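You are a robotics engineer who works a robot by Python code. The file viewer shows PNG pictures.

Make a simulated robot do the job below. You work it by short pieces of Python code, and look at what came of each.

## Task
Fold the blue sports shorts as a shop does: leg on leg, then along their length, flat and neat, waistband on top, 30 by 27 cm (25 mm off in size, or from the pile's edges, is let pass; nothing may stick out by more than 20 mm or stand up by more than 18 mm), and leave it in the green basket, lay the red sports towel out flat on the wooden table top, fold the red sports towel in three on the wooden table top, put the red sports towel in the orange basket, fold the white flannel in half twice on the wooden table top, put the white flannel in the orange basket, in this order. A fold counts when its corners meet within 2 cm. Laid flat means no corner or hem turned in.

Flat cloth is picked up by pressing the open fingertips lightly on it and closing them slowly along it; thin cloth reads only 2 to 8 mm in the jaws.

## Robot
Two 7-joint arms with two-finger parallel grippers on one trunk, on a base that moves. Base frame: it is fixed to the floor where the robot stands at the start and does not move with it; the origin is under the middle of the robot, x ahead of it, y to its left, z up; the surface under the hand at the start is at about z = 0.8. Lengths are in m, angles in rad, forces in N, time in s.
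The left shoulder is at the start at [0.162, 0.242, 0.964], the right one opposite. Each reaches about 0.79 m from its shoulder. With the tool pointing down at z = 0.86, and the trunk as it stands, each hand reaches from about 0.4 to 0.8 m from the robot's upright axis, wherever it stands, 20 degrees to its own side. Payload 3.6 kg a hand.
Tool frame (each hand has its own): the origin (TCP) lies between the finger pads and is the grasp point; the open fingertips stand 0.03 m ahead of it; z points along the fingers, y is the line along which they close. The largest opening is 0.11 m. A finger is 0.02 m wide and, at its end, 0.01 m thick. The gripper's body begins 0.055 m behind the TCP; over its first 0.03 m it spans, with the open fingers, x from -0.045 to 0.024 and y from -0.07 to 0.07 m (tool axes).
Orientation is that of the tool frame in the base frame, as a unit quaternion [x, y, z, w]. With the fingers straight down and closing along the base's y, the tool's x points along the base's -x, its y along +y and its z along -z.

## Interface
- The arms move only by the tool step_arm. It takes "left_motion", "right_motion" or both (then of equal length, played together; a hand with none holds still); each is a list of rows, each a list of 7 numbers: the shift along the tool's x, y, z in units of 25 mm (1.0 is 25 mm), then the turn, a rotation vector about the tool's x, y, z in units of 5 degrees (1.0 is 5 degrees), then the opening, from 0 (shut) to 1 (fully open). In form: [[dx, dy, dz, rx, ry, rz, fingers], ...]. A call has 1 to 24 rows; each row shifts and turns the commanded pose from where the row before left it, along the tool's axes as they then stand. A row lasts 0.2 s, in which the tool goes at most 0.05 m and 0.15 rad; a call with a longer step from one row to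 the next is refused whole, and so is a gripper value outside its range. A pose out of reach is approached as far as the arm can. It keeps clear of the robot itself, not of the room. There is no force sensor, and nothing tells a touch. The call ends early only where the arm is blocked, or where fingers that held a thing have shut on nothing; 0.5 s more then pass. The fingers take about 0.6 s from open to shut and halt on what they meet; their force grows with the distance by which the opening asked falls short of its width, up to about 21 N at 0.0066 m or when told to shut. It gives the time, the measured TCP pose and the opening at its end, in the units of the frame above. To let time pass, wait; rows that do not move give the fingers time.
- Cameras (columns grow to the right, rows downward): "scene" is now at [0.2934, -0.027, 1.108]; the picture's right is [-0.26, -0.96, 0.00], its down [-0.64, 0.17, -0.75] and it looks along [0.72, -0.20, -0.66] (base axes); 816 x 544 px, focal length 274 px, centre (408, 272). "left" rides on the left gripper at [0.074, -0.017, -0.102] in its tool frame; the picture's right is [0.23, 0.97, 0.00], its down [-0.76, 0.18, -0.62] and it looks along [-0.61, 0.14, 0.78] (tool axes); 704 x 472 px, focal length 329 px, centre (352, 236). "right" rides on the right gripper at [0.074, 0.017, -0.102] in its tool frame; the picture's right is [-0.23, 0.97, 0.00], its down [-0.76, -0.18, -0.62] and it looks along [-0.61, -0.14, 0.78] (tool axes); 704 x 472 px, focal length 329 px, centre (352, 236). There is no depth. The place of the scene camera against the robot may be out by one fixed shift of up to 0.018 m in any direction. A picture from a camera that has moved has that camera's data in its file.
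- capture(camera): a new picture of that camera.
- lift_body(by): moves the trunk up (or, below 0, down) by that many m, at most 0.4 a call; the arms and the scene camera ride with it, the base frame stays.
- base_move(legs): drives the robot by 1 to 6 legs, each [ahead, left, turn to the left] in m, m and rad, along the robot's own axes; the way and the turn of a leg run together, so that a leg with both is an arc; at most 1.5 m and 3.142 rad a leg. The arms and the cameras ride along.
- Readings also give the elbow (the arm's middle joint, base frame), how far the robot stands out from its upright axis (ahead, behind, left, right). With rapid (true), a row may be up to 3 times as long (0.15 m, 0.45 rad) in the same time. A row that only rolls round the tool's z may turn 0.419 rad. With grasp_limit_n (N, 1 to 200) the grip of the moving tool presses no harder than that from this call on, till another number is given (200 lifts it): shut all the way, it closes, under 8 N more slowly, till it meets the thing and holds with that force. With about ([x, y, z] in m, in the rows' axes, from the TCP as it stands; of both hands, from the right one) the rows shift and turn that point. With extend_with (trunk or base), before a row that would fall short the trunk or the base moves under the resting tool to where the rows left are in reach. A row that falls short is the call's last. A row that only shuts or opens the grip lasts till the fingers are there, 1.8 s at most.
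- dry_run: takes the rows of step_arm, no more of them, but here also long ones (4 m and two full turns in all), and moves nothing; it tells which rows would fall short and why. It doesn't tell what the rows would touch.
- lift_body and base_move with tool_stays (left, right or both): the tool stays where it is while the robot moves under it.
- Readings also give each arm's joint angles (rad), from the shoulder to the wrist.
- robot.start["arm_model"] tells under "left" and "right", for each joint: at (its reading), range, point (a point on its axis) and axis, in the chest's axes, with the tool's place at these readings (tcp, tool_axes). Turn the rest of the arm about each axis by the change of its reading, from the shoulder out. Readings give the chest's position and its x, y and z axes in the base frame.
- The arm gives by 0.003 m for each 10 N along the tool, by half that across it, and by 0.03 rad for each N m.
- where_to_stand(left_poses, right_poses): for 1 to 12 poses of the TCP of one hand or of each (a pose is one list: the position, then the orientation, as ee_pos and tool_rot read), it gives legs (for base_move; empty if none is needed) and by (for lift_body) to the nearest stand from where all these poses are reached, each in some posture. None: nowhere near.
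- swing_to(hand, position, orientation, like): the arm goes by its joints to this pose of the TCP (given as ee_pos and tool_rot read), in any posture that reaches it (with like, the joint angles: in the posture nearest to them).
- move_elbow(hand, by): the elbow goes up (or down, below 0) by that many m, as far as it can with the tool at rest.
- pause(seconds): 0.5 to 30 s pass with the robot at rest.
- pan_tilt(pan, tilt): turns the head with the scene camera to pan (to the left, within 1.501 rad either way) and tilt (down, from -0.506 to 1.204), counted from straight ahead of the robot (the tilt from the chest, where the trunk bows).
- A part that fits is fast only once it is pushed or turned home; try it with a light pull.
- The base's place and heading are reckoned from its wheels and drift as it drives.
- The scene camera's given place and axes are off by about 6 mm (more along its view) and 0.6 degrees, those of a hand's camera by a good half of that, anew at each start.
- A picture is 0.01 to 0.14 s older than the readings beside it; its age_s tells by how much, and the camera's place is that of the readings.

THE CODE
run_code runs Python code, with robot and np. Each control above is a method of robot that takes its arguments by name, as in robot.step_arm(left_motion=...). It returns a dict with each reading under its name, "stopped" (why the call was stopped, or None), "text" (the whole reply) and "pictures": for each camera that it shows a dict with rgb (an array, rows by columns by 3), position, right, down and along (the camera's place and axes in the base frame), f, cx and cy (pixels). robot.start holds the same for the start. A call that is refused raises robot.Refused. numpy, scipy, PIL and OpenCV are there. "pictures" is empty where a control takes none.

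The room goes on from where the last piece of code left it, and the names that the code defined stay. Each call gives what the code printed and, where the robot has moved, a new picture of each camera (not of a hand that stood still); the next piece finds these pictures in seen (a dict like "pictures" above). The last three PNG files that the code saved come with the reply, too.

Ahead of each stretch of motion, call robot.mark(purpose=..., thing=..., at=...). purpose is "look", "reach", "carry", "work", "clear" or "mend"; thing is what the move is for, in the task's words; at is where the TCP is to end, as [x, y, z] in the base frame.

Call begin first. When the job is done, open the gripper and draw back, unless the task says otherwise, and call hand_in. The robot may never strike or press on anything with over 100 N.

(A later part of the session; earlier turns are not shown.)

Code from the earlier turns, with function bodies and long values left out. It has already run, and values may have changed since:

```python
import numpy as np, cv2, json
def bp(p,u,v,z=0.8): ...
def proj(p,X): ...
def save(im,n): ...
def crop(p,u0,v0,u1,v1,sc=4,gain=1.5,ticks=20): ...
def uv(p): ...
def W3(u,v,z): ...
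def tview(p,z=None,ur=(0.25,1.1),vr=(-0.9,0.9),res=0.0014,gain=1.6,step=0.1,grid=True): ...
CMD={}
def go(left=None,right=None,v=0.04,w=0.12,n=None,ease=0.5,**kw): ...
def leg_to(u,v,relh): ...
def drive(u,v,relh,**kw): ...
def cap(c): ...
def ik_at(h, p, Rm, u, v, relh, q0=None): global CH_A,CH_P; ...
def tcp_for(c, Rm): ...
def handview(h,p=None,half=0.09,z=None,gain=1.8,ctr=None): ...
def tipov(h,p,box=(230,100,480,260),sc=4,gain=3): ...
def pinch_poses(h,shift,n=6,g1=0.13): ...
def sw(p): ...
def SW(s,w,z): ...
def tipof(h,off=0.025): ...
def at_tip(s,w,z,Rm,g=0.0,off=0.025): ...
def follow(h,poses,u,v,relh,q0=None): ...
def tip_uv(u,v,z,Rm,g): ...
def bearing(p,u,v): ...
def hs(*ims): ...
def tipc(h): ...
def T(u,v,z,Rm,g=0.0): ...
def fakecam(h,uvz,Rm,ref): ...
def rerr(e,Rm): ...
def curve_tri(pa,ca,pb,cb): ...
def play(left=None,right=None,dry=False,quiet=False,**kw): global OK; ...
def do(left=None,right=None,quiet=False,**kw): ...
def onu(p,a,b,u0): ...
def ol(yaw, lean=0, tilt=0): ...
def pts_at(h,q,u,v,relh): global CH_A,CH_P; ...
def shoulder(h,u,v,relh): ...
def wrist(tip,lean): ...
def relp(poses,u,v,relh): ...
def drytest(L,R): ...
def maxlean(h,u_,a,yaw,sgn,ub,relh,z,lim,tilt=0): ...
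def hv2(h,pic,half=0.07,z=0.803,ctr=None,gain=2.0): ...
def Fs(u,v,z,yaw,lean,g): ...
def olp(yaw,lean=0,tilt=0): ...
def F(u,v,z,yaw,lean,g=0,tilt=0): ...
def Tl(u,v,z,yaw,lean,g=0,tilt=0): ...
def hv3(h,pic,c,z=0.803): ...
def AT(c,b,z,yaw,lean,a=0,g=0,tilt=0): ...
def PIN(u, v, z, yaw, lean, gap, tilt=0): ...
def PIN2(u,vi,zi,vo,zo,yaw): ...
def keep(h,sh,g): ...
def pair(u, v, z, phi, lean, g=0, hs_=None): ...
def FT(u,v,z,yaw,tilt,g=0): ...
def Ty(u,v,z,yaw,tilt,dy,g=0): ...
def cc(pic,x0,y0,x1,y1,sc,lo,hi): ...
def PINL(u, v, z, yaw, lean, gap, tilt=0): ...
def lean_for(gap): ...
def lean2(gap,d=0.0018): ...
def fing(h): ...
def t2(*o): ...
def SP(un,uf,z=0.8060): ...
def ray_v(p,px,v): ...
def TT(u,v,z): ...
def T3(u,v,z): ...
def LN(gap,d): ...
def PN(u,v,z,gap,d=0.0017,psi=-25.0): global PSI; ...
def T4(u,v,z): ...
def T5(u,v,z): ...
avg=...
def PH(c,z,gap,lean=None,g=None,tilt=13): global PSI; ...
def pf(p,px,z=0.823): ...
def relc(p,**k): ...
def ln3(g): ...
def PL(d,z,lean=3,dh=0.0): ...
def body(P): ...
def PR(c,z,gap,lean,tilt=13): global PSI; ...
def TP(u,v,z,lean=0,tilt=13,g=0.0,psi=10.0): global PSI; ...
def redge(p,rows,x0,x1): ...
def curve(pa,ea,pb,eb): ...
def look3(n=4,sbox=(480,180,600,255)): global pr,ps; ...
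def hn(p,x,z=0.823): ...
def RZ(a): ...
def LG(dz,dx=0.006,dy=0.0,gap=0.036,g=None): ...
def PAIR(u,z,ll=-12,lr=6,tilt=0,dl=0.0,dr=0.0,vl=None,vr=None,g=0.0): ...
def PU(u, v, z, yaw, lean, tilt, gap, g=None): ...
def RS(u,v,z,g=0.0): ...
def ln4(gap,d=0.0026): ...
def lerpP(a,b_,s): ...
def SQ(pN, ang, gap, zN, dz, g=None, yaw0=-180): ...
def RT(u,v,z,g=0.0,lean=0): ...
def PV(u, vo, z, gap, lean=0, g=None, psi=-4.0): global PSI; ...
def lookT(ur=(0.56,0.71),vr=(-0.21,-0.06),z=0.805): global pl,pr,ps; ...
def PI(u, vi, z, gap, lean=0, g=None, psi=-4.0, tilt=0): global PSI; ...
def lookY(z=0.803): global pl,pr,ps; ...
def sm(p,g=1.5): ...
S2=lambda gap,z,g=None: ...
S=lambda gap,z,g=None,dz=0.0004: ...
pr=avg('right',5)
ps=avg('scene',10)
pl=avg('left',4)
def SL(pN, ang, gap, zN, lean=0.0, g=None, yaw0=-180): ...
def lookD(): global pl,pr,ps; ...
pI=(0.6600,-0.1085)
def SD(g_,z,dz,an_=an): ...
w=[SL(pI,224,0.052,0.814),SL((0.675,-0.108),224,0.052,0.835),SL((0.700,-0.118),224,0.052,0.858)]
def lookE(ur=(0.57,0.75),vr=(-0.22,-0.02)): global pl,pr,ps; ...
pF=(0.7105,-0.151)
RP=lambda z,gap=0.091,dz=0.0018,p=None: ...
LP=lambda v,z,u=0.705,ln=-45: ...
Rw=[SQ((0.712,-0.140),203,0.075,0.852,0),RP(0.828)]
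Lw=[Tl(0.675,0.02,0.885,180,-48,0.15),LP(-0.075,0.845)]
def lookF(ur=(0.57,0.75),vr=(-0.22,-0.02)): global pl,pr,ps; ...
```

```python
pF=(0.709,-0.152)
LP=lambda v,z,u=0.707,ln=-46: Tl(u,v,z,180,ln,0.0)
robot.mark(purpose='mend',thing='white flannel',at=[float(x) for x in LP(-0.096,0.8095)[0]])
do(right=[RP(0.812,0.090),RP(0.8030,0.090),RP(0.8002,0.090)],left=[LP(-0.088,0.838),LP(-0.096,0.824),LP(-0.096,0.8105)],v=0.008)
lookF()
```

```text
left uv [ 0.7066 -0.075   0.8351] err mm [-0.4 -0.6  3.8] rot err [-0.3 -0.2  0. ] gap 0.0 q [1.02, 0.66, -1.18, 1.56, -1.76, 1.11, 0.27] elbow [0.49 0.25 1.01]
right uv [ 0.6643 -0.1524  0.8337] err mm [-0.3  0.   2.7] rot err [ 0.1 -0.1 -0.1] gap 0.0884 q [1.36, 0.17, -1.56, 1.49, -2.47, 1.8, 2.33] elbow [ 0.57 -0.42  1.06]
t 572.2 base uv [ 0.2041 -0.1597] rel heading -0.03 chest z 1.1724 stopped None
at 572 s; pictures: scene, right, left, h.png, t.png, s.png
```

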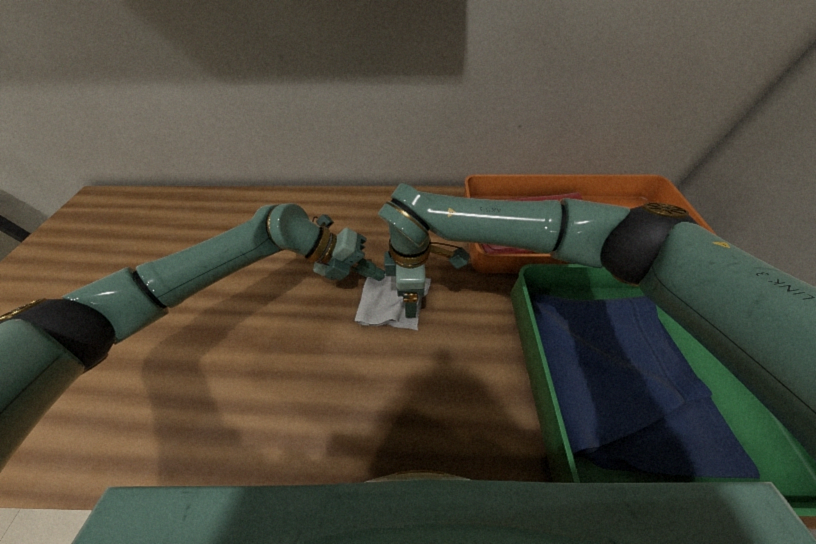

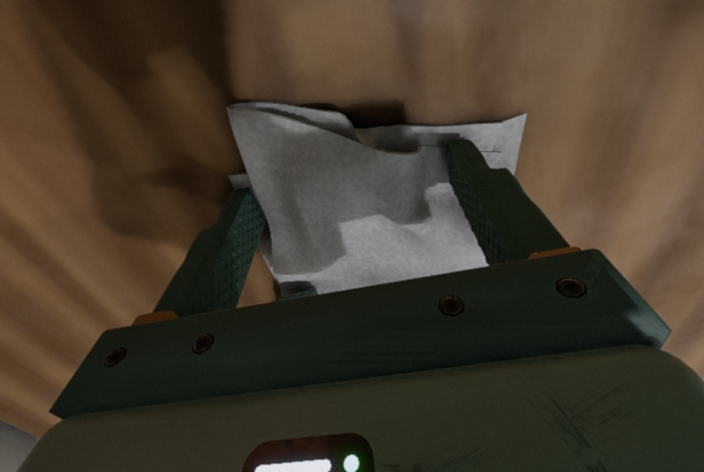

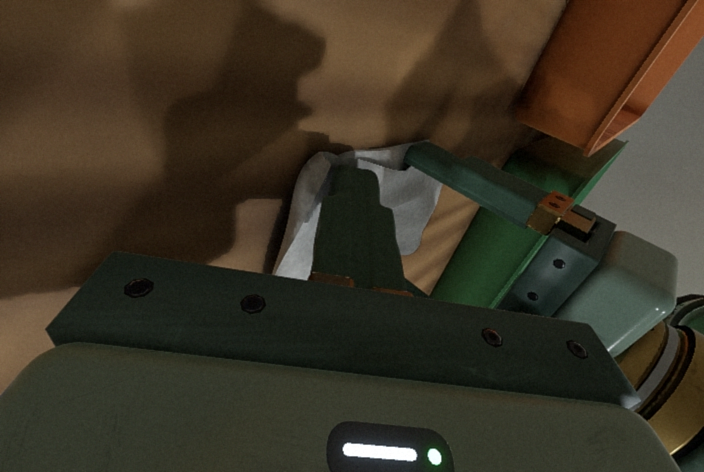

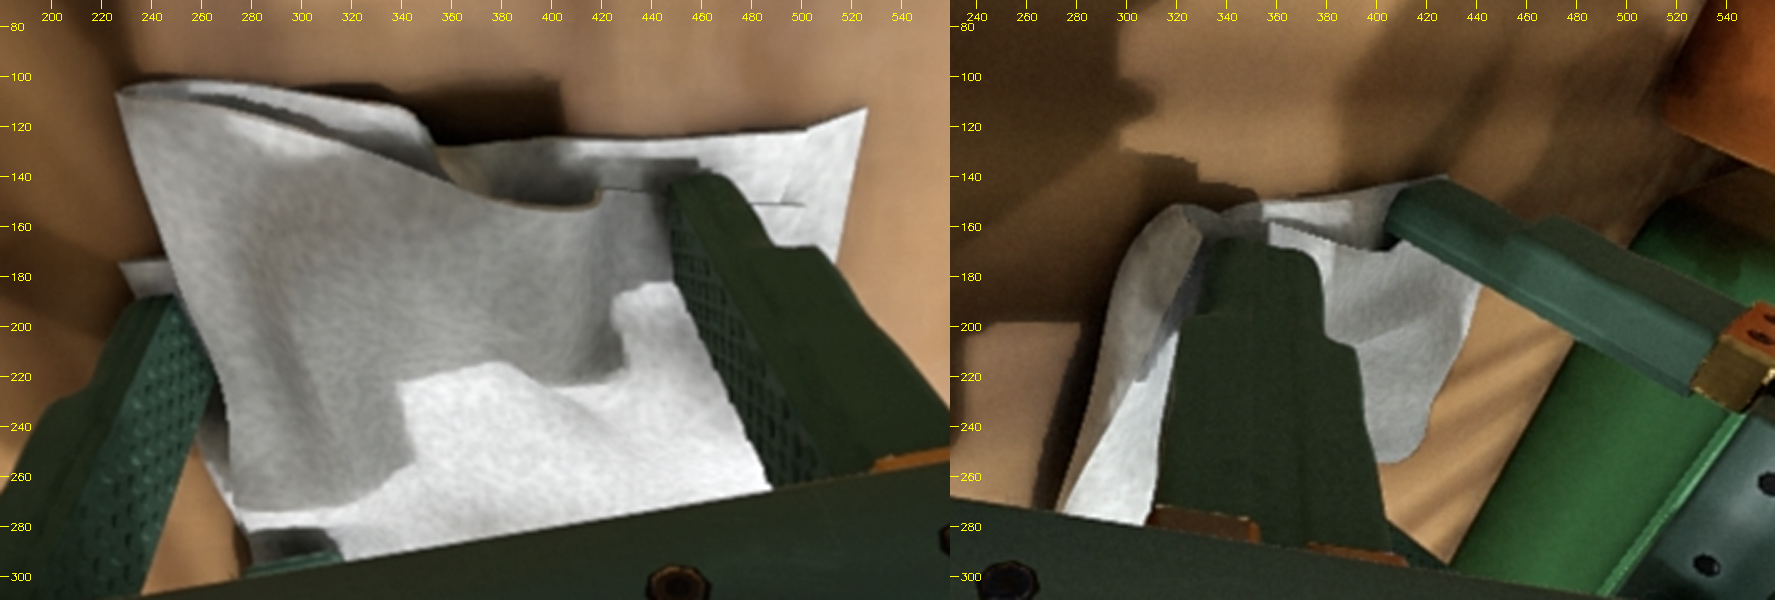

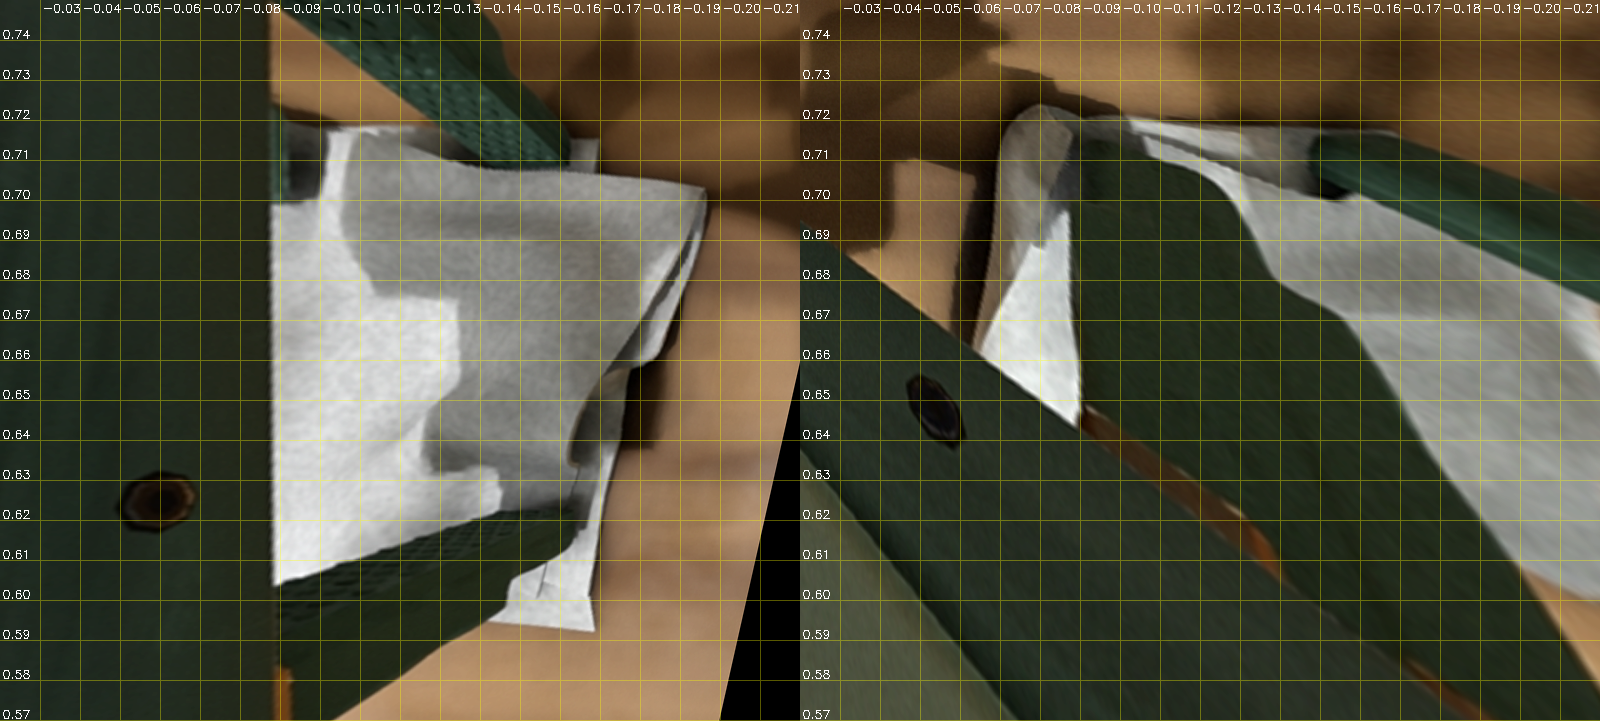

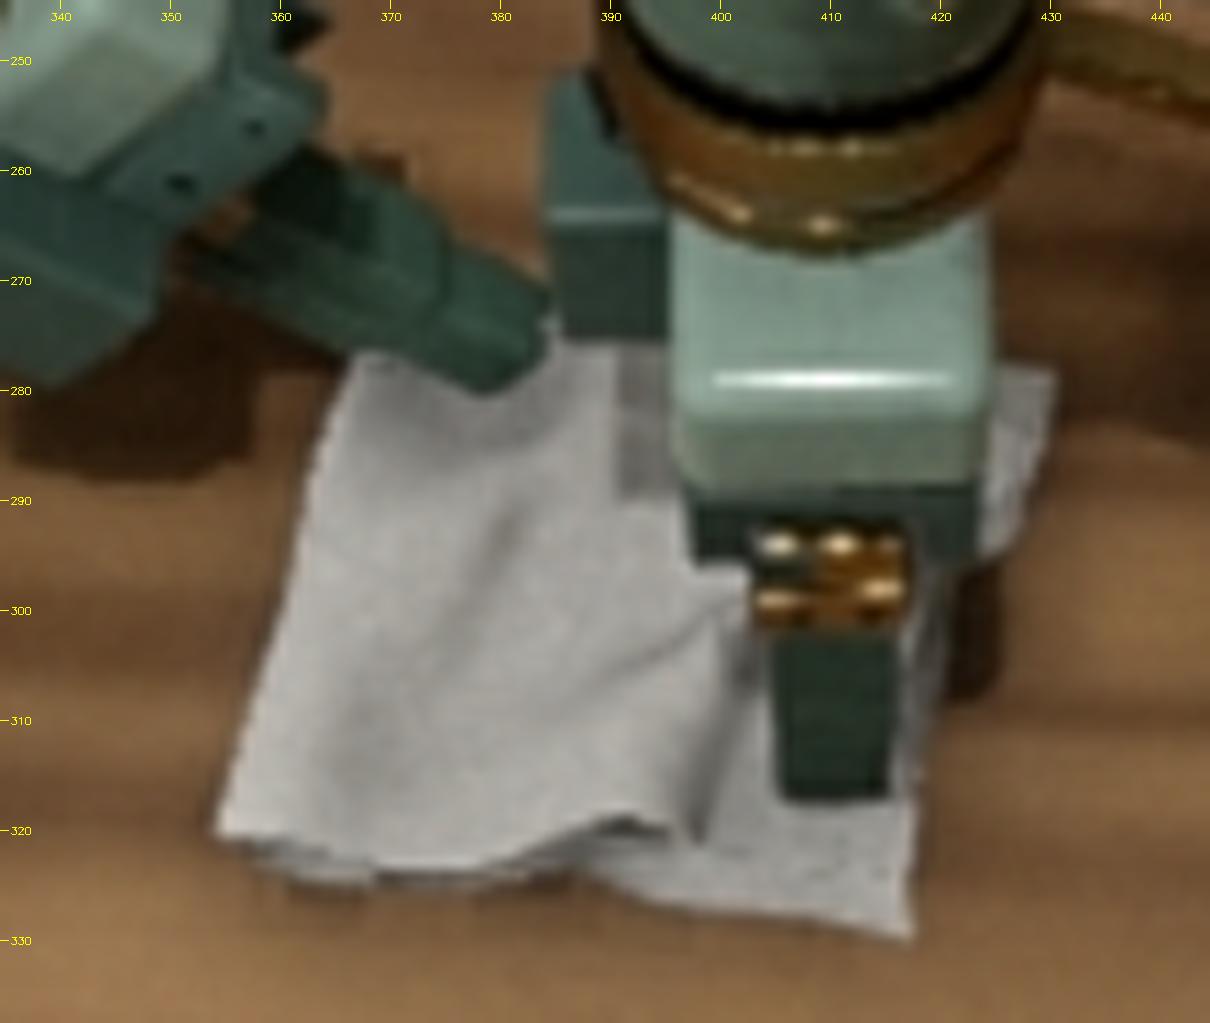

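```python
Rh=RP(0.7994,0.090,0.0022)
robot.mark(purpose='mend',thing='white flannel',at=[float(x) for x in LP(-0.070,0.813)[0]])
play(left=[LP(-0.096,0.8130)]+[LP(v_,0.8130) for v_ in (-0.0935,-0.090,-0.086,-0.083,-0.082)],right=[Rh]*6)
lookF()
```

```text
left uv [ 0.7066 -0.0619  0.8358] err mm [-0.4 -1.5  2. ] rot err [-0.3 -0.1  0.1] gap 0.0 q [1.02, 0.69, -1.17, 1.56, -1.74, 1.12, 0.23] elbow [0.49 0.26 1.01]
right uv [ 0.6653 -0.1516  0.8337] err mm [0.6 0.8 3.3] rot err [ 0.3 -0.   0.1] gap 0.0882 q [1.36, 0.16, -1.56, 1.48, -2.46, 1.8, 2.33] elbow [ 0.58 -0.42  1.06]
t 573.9 base uv [ 0.2041 -0.1597] rel heading -0.03 chest z 1.1719 stopped None
at 574 s; pictures: scene, left, h.png, t.png, s.png
```

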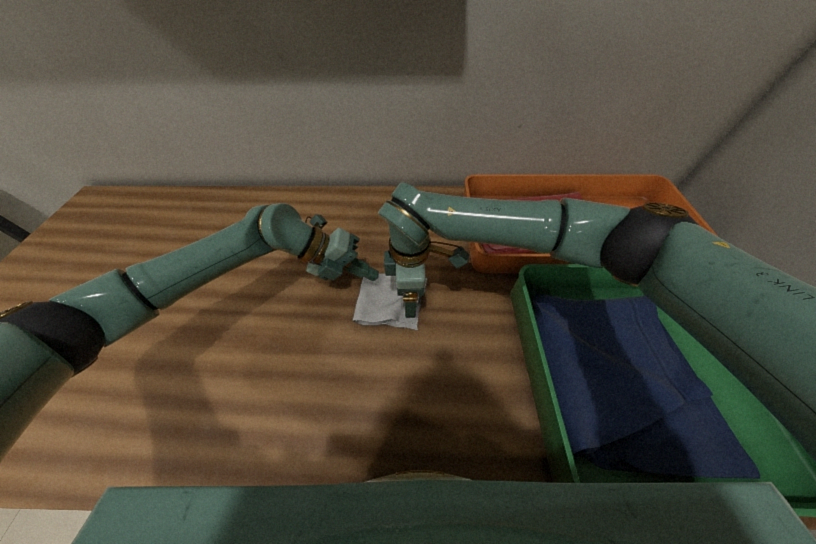

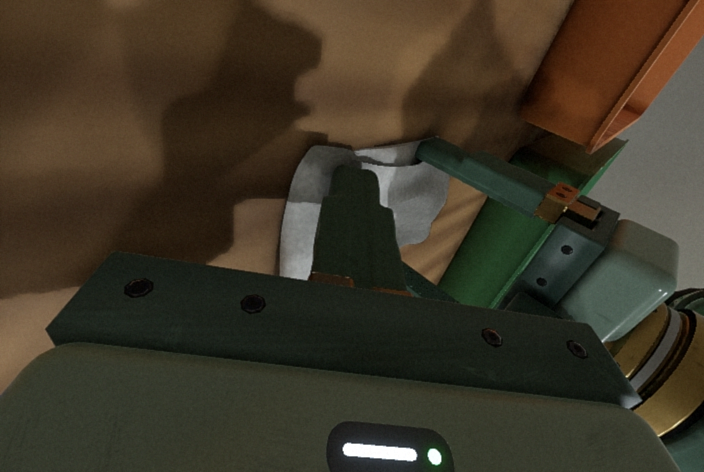

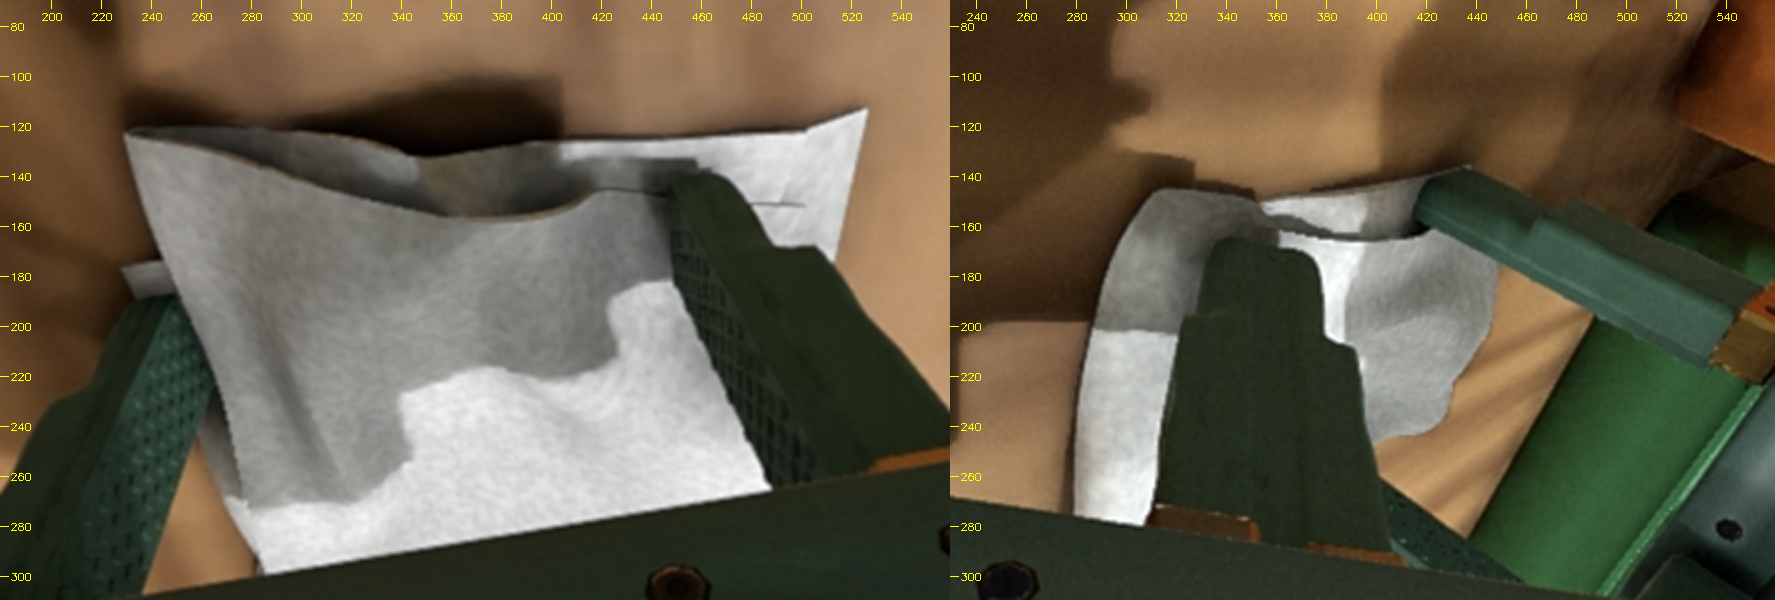

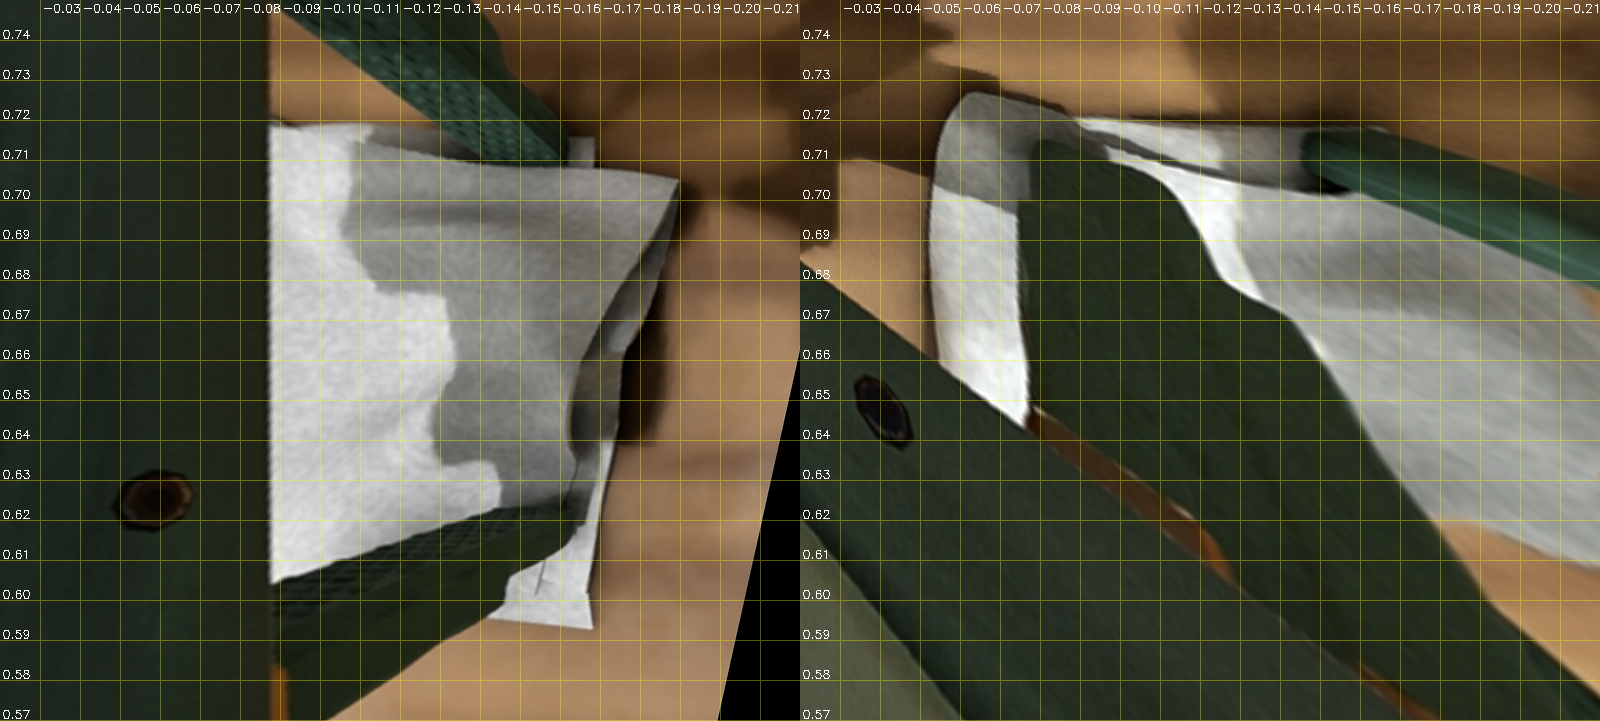

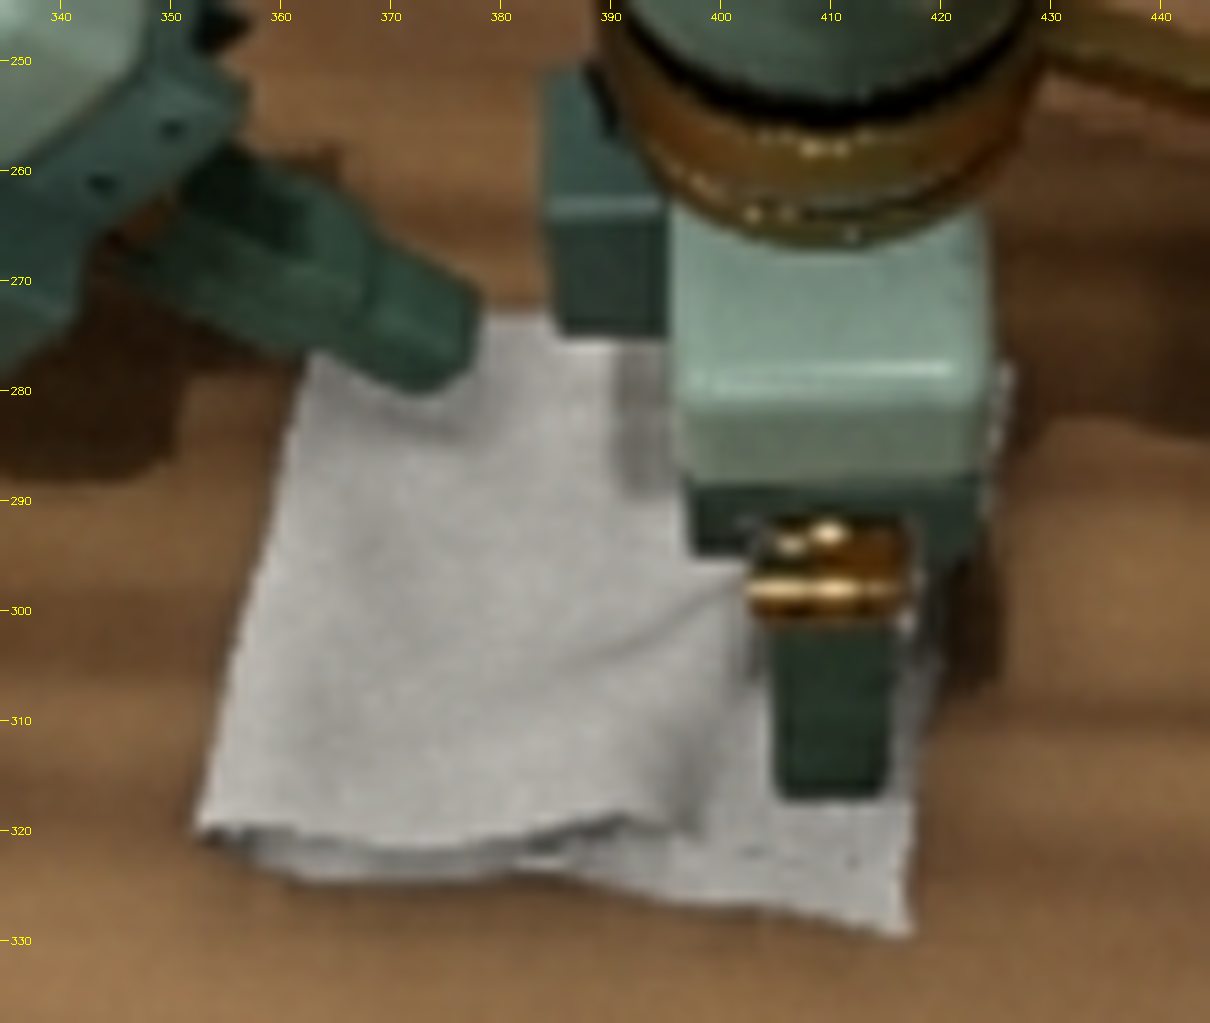

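```python
play(left=[LP(v_,0.8133,u_) for v_,u_ in ((-0.079,0.7073),(-0.075,0.7077),(-0.071,0.7081),(-0.068,0.7085),(-0.066,0.7087))])
lookF()
```

```text
left uv [ 0.7081 -0.046   0.8363] err mm [-0.6 -1.6  2.2] rot err [-0.3 -0.2 -0.1] gap 0.0 q [1.02, 0.72, -1.16, 1.56, -1.71, 1.14, 0.19] elbow [0.48 0.27 1.01]
right uv [ 0.6652 -0.1516  0.8337] err mm [0.5 0.8 3.3] rot err [ 0.4 -0.  -0.2] gap 0.0882 q [1.36, 0.17, -1.56, 1.48, -2.47, 1.8, 2.33] elbow [ 0.57 -0.43  1.06]
t 575.6 base uv [ 0.2041 -0.1597] rel heading -0.03 chest z 1.1719 stopped None
at 576 s; pictures: scene, left, h.png, t.png, s.png
```

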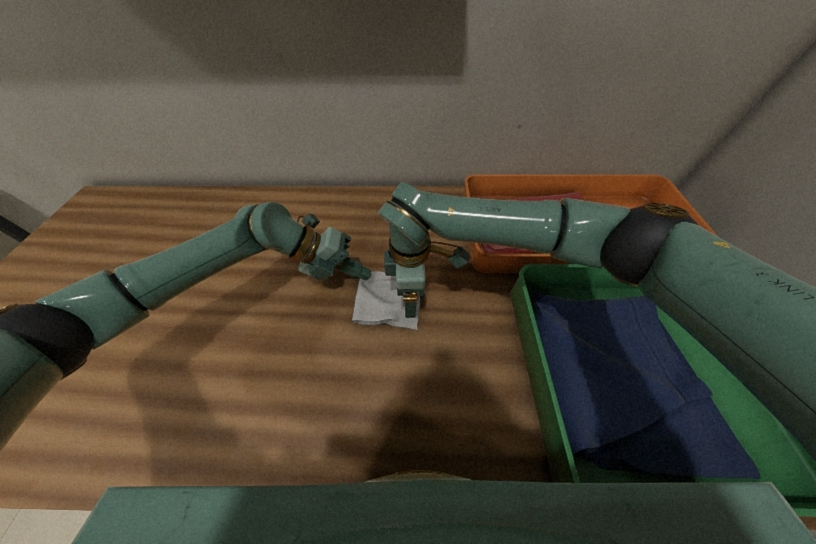

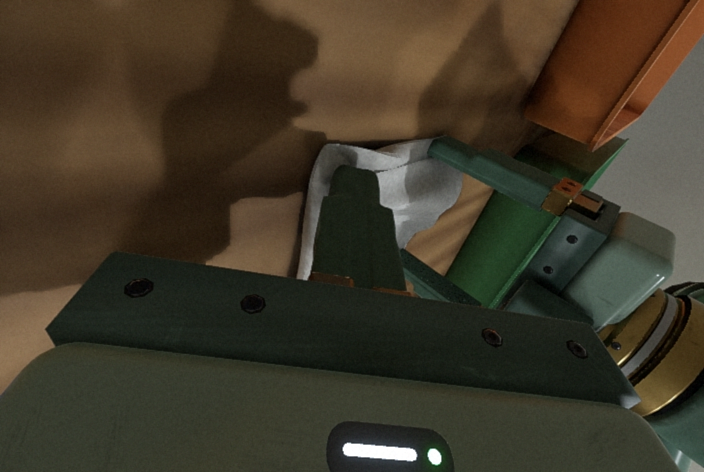

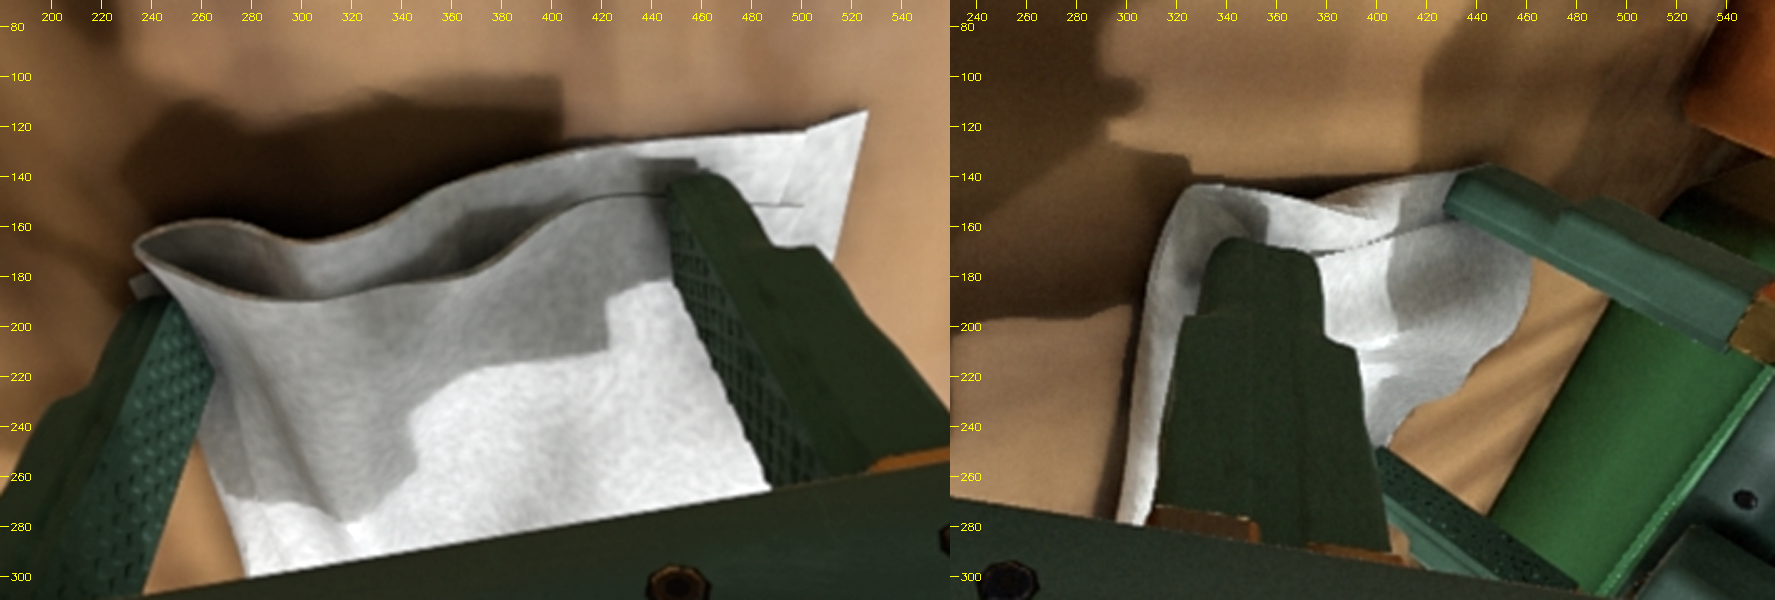

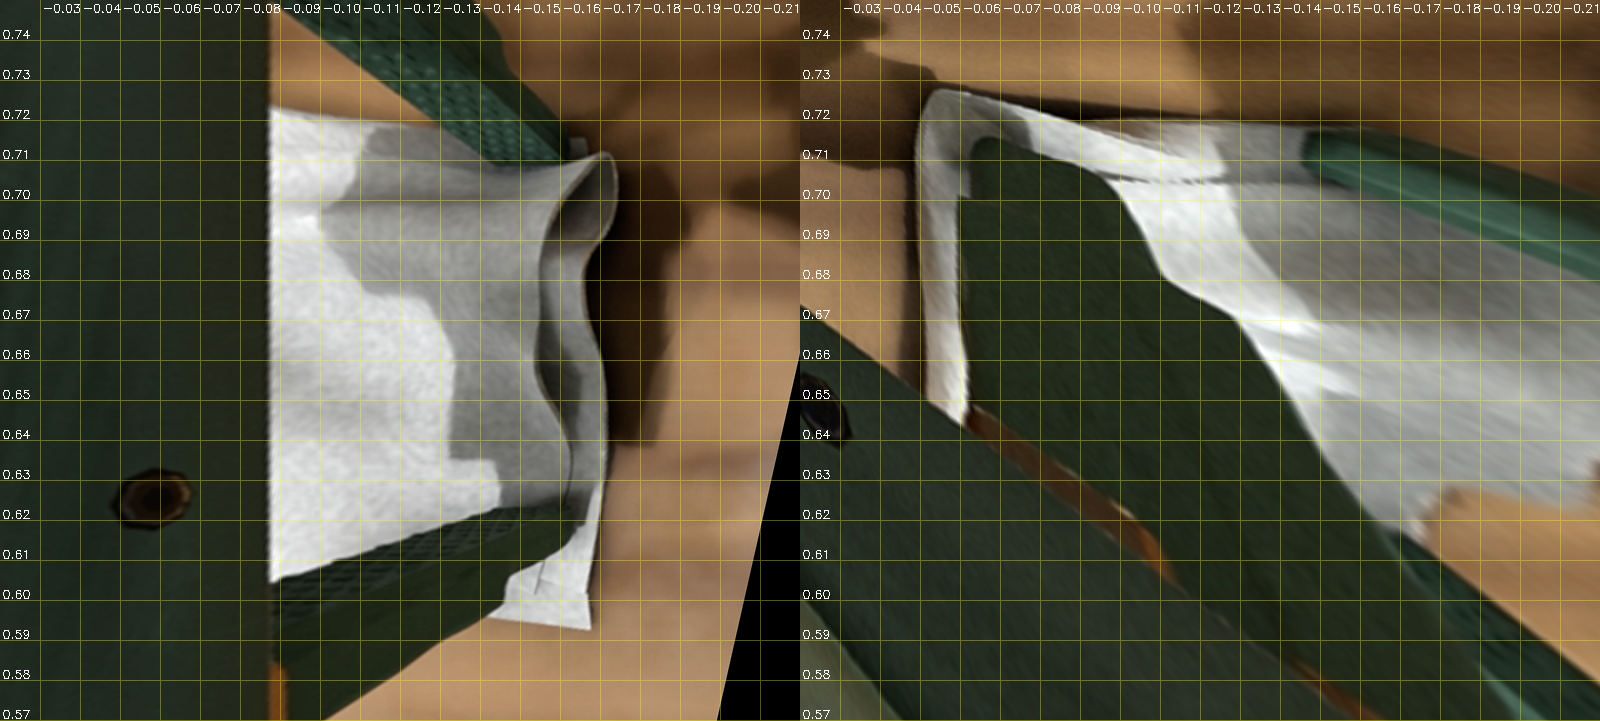

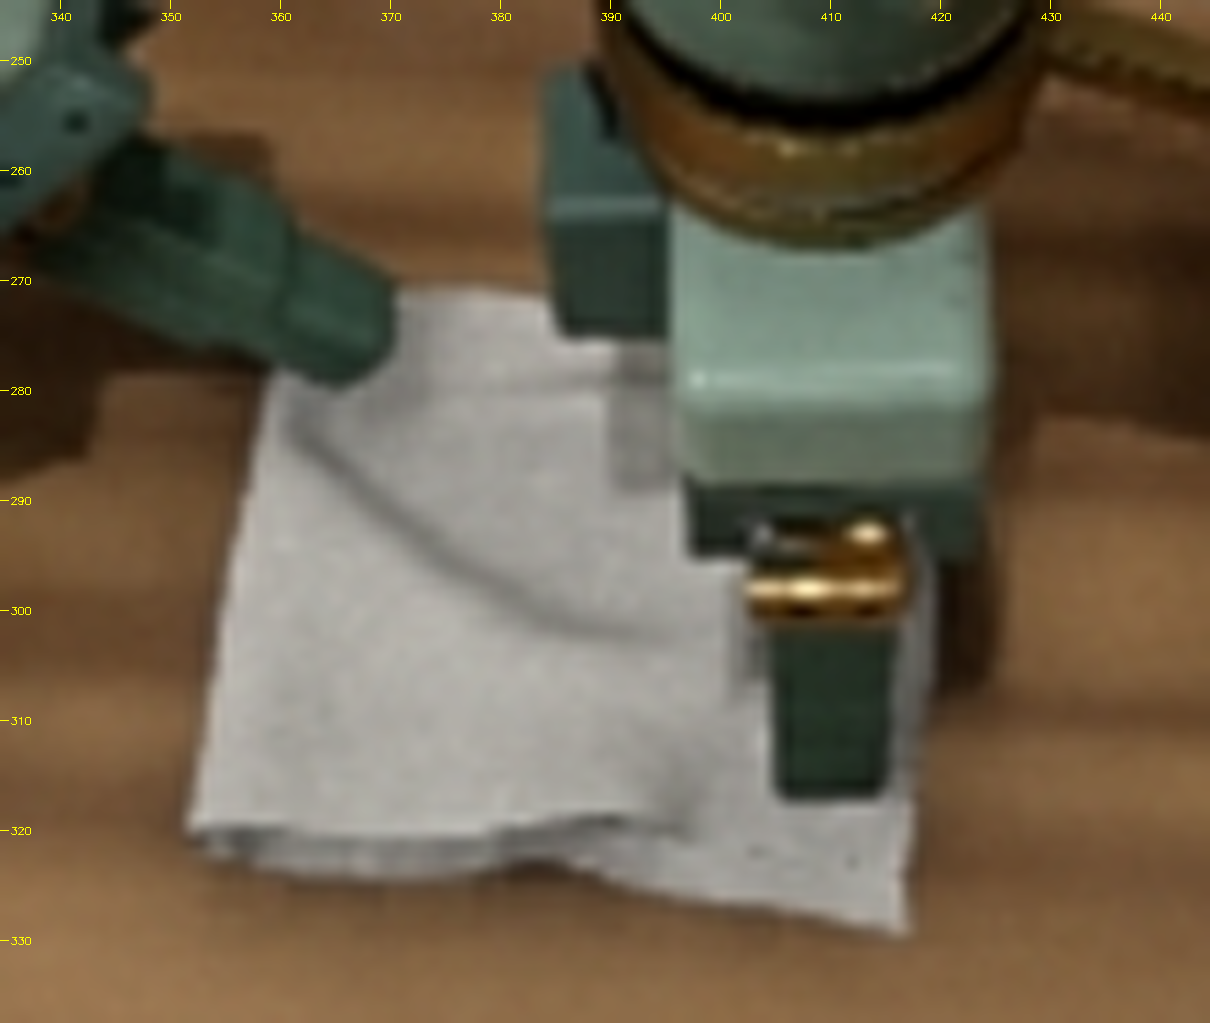

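```python
pN=(0.6195,-0.1528)
RN=lambda gap,z,ln: SL(pN,0.5,gap,z,ln)
print(np.round(uv(RN(0.090,0.8016,-1.3)[0]),4),np.round(uv(CMD['right'][0]),4))
rows=[RN(0.090,0.8030,2.5),RN(0.090,0.8040,7),RN(0.090,0.8046,12),RN(0.088,0.8050,16),RN(0.080,0.8050,17),RN(0.0765,0.8048,13),RN(0.075,0.8042,8),RN(0.0745,0.8034,3.5),RN(0.0745,0.8022,0.3),RN(0.0745,0.8020,0.0)]
robot.mark(purpose='mend',thing='white flannel',at=[float(x) for x in rows[-1][0]])
play(right=rows,dry=True); print(OK)
if OK:
    play(right=rows)
    lookF()
```

```text
[ 0.6652 -0.1524  0.8306] [ 0.6647 -0.1524  0.8304]
True
left uv [ 0.7085 -0.0452  0.8361] err mm [-0.2 -0.8  2. ] rot err [-0.2 -0.3  0. ] gap 0.0 q [1.02, 0.72, -1.16, 1.56, -1.71, 1.14, 0.19] elbow [0.48 0.27 1.01]
right uv [ 0.6573 -0.1521  0.8349] err mm [0.5 0.4 2.9] rot err [0.1 0.1 0.1] gap 0.0732 q [1.36, 0.18, -1.57, 1.54, -2.49, 1.81, 2.37] elbow [ 0.57 -0.43  1.06]
t 578.0 base uv [ 0.2041 -0.1597] rel heading -0.03 chest z 1.1719 stopped None
at 578 s; pictures: scene, right, h.png, t.png, s.png
```

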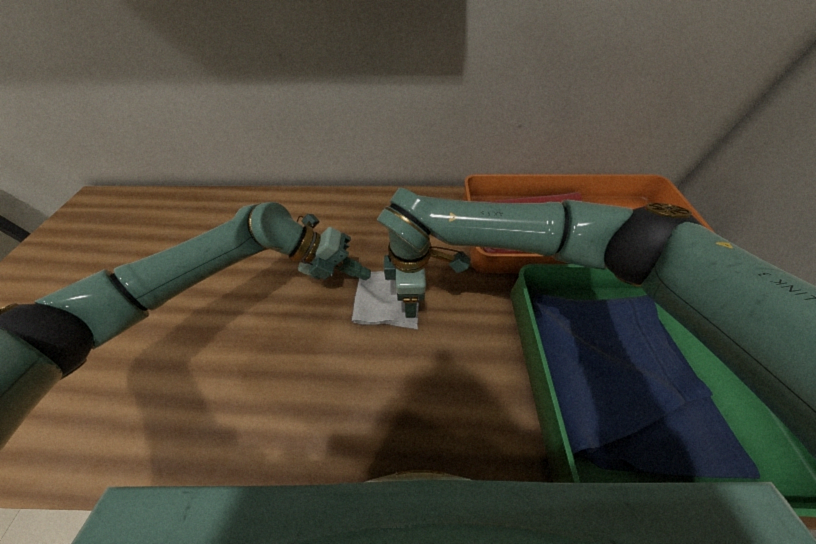

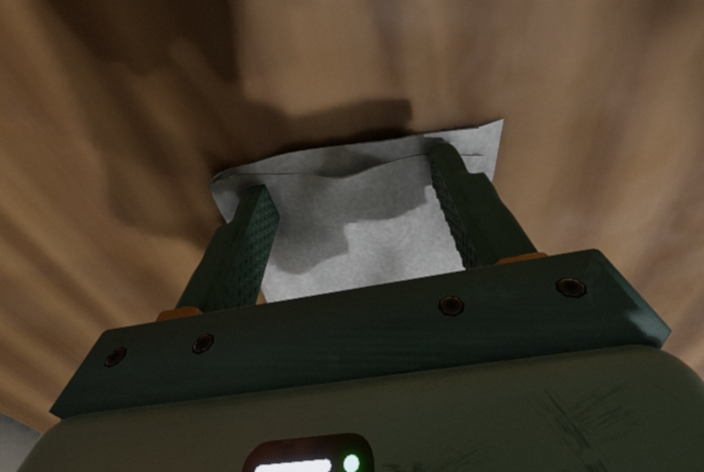

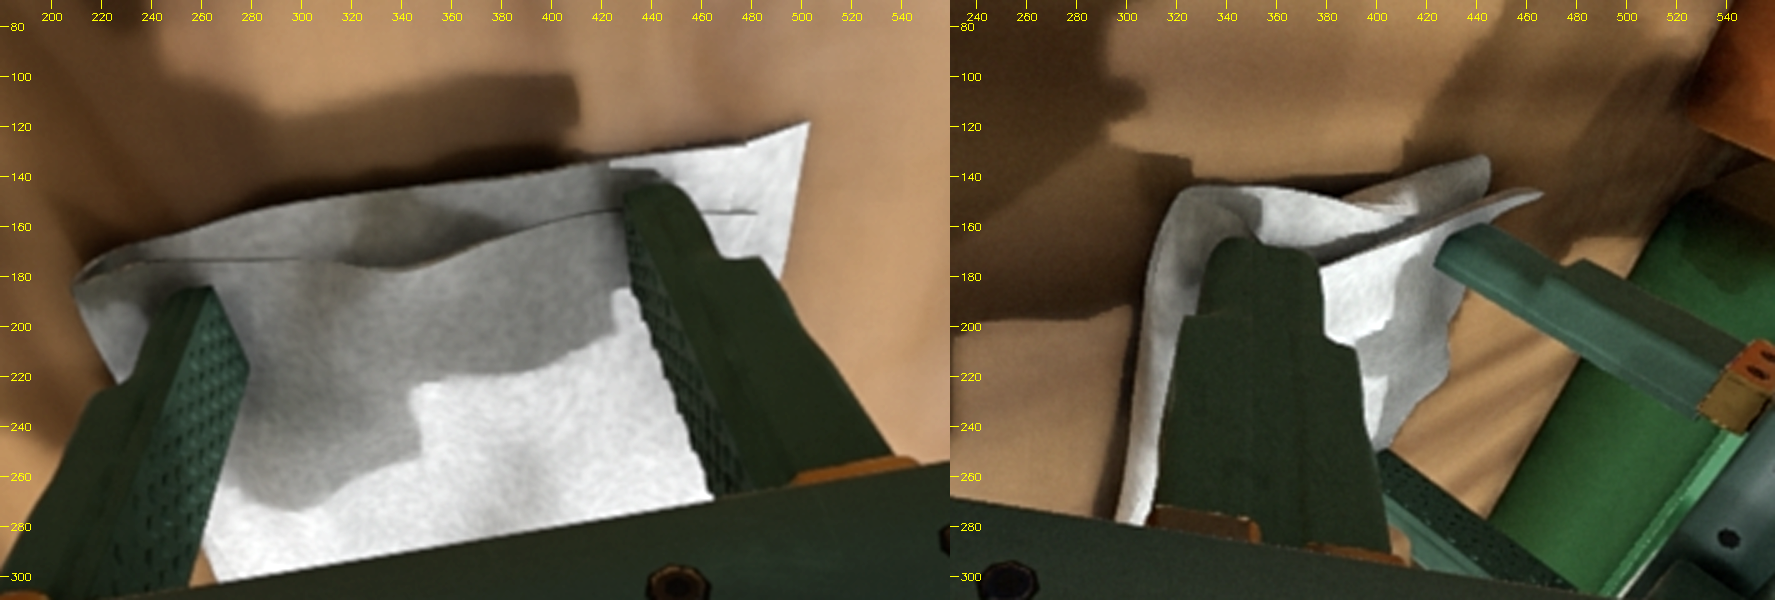

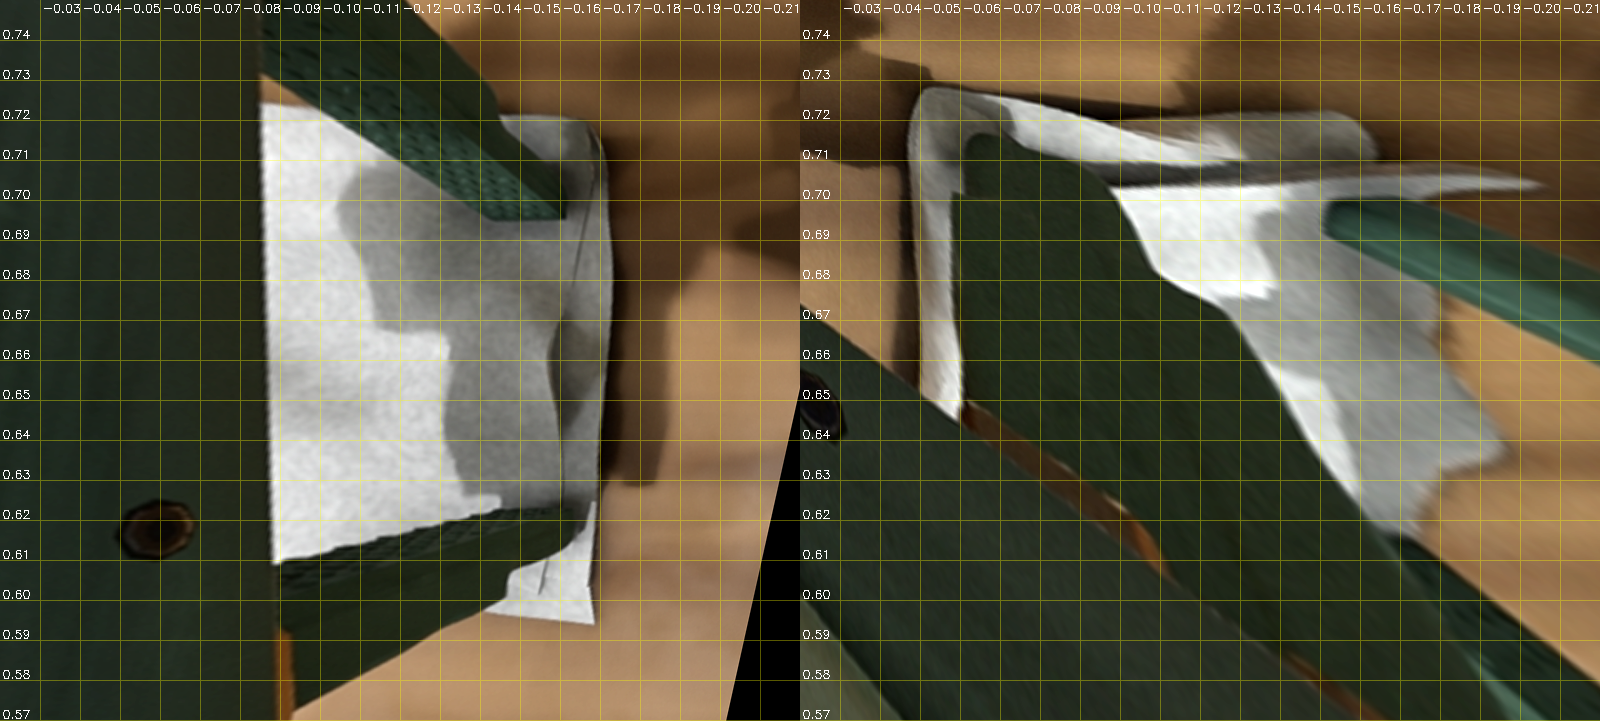

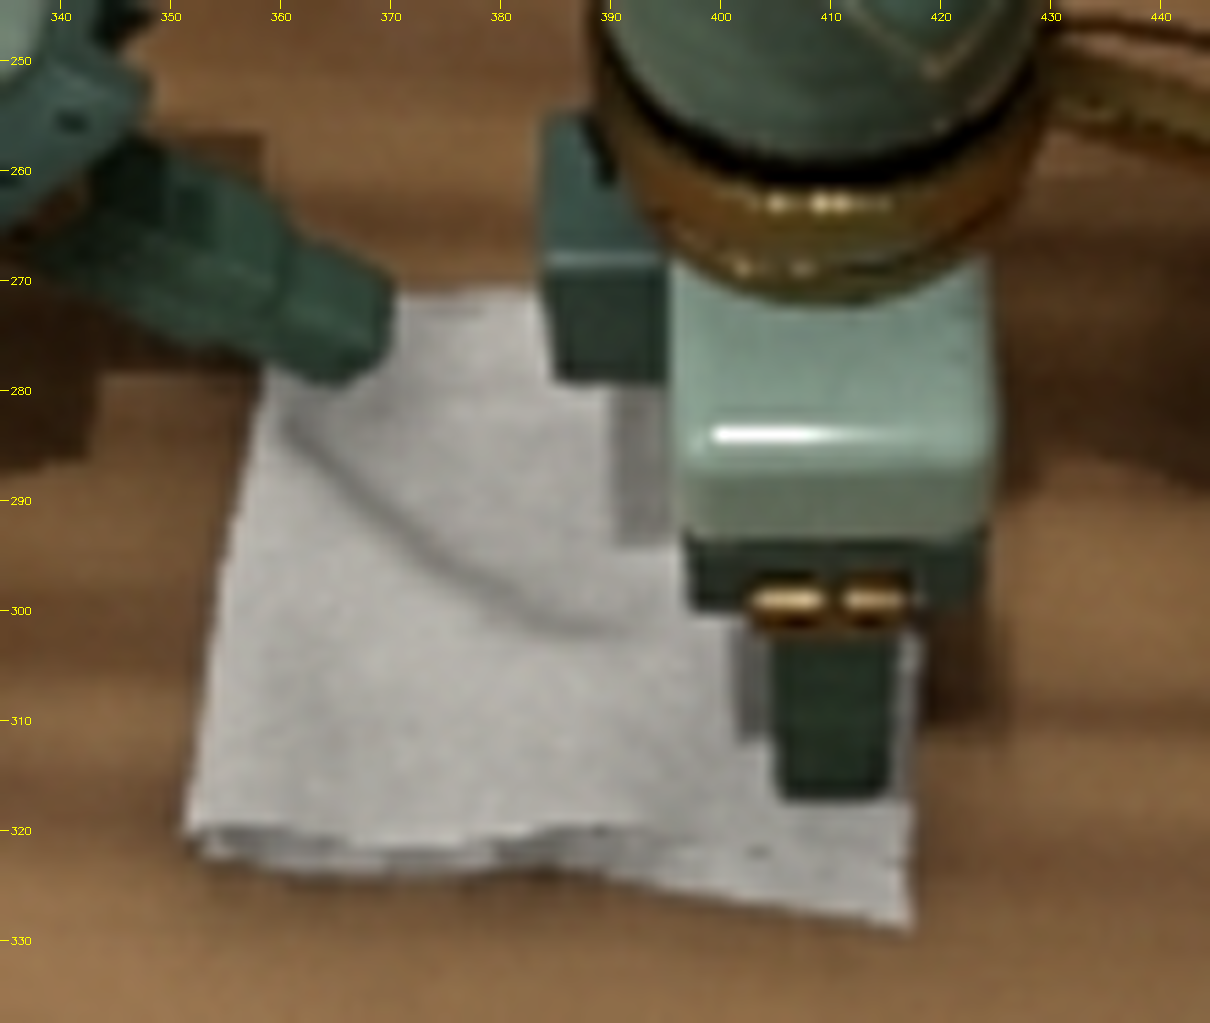

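```python
print('upper',t2((pr,209,185),(pl,466,147)))
for z in (0.802,0.806,0.81): print(z,'lower',uv(bp(pl,444,133,z)).round(4),uv(bp(pl,445,143,z)).round(4),'crease',uv(bp(pl,322,146,z)).round(4),uv(bp(pl,306,200,z)).round(4))
X=CMD['right'][0]; 
save(cc(pl,290,110,490,230,7,20,230),'l.png')
print(np.round(proj(pl,W3(0.694,-0.142,0.805)),1))
```

```text
upper (array([ 0.7134, -0.172 ,  0.8161]), [array([-3.1, -0. ]), array([-1.4,  1.2])])
0.802 lower [ 0.7186 -0.1641  0.802 ] [ 0.7105 -0.172   0.802 ] crease [ 0.7257 -0.055   0.802 ] [ 0.6997 -0.0512  0.802 ]
0.806 lower [ 0.7214 -0.1551  0.806 ] [ 0.7137 -0.1627  0.806 ] crease [ 0.7282 -0.0508  0.806 ] [ 0.7034 -0.0472  0.806 ]
0.81 lower [ 0.7242 -0.1461  0.81  ] [ 0.7169 -0.1533  0.81  ] crease [ 0.7307 -0.0467  0.81  ] [ 0.707  -0.0432  0.81  ]
[415.9 175. ]
at 578 s; pictures: l.png
```

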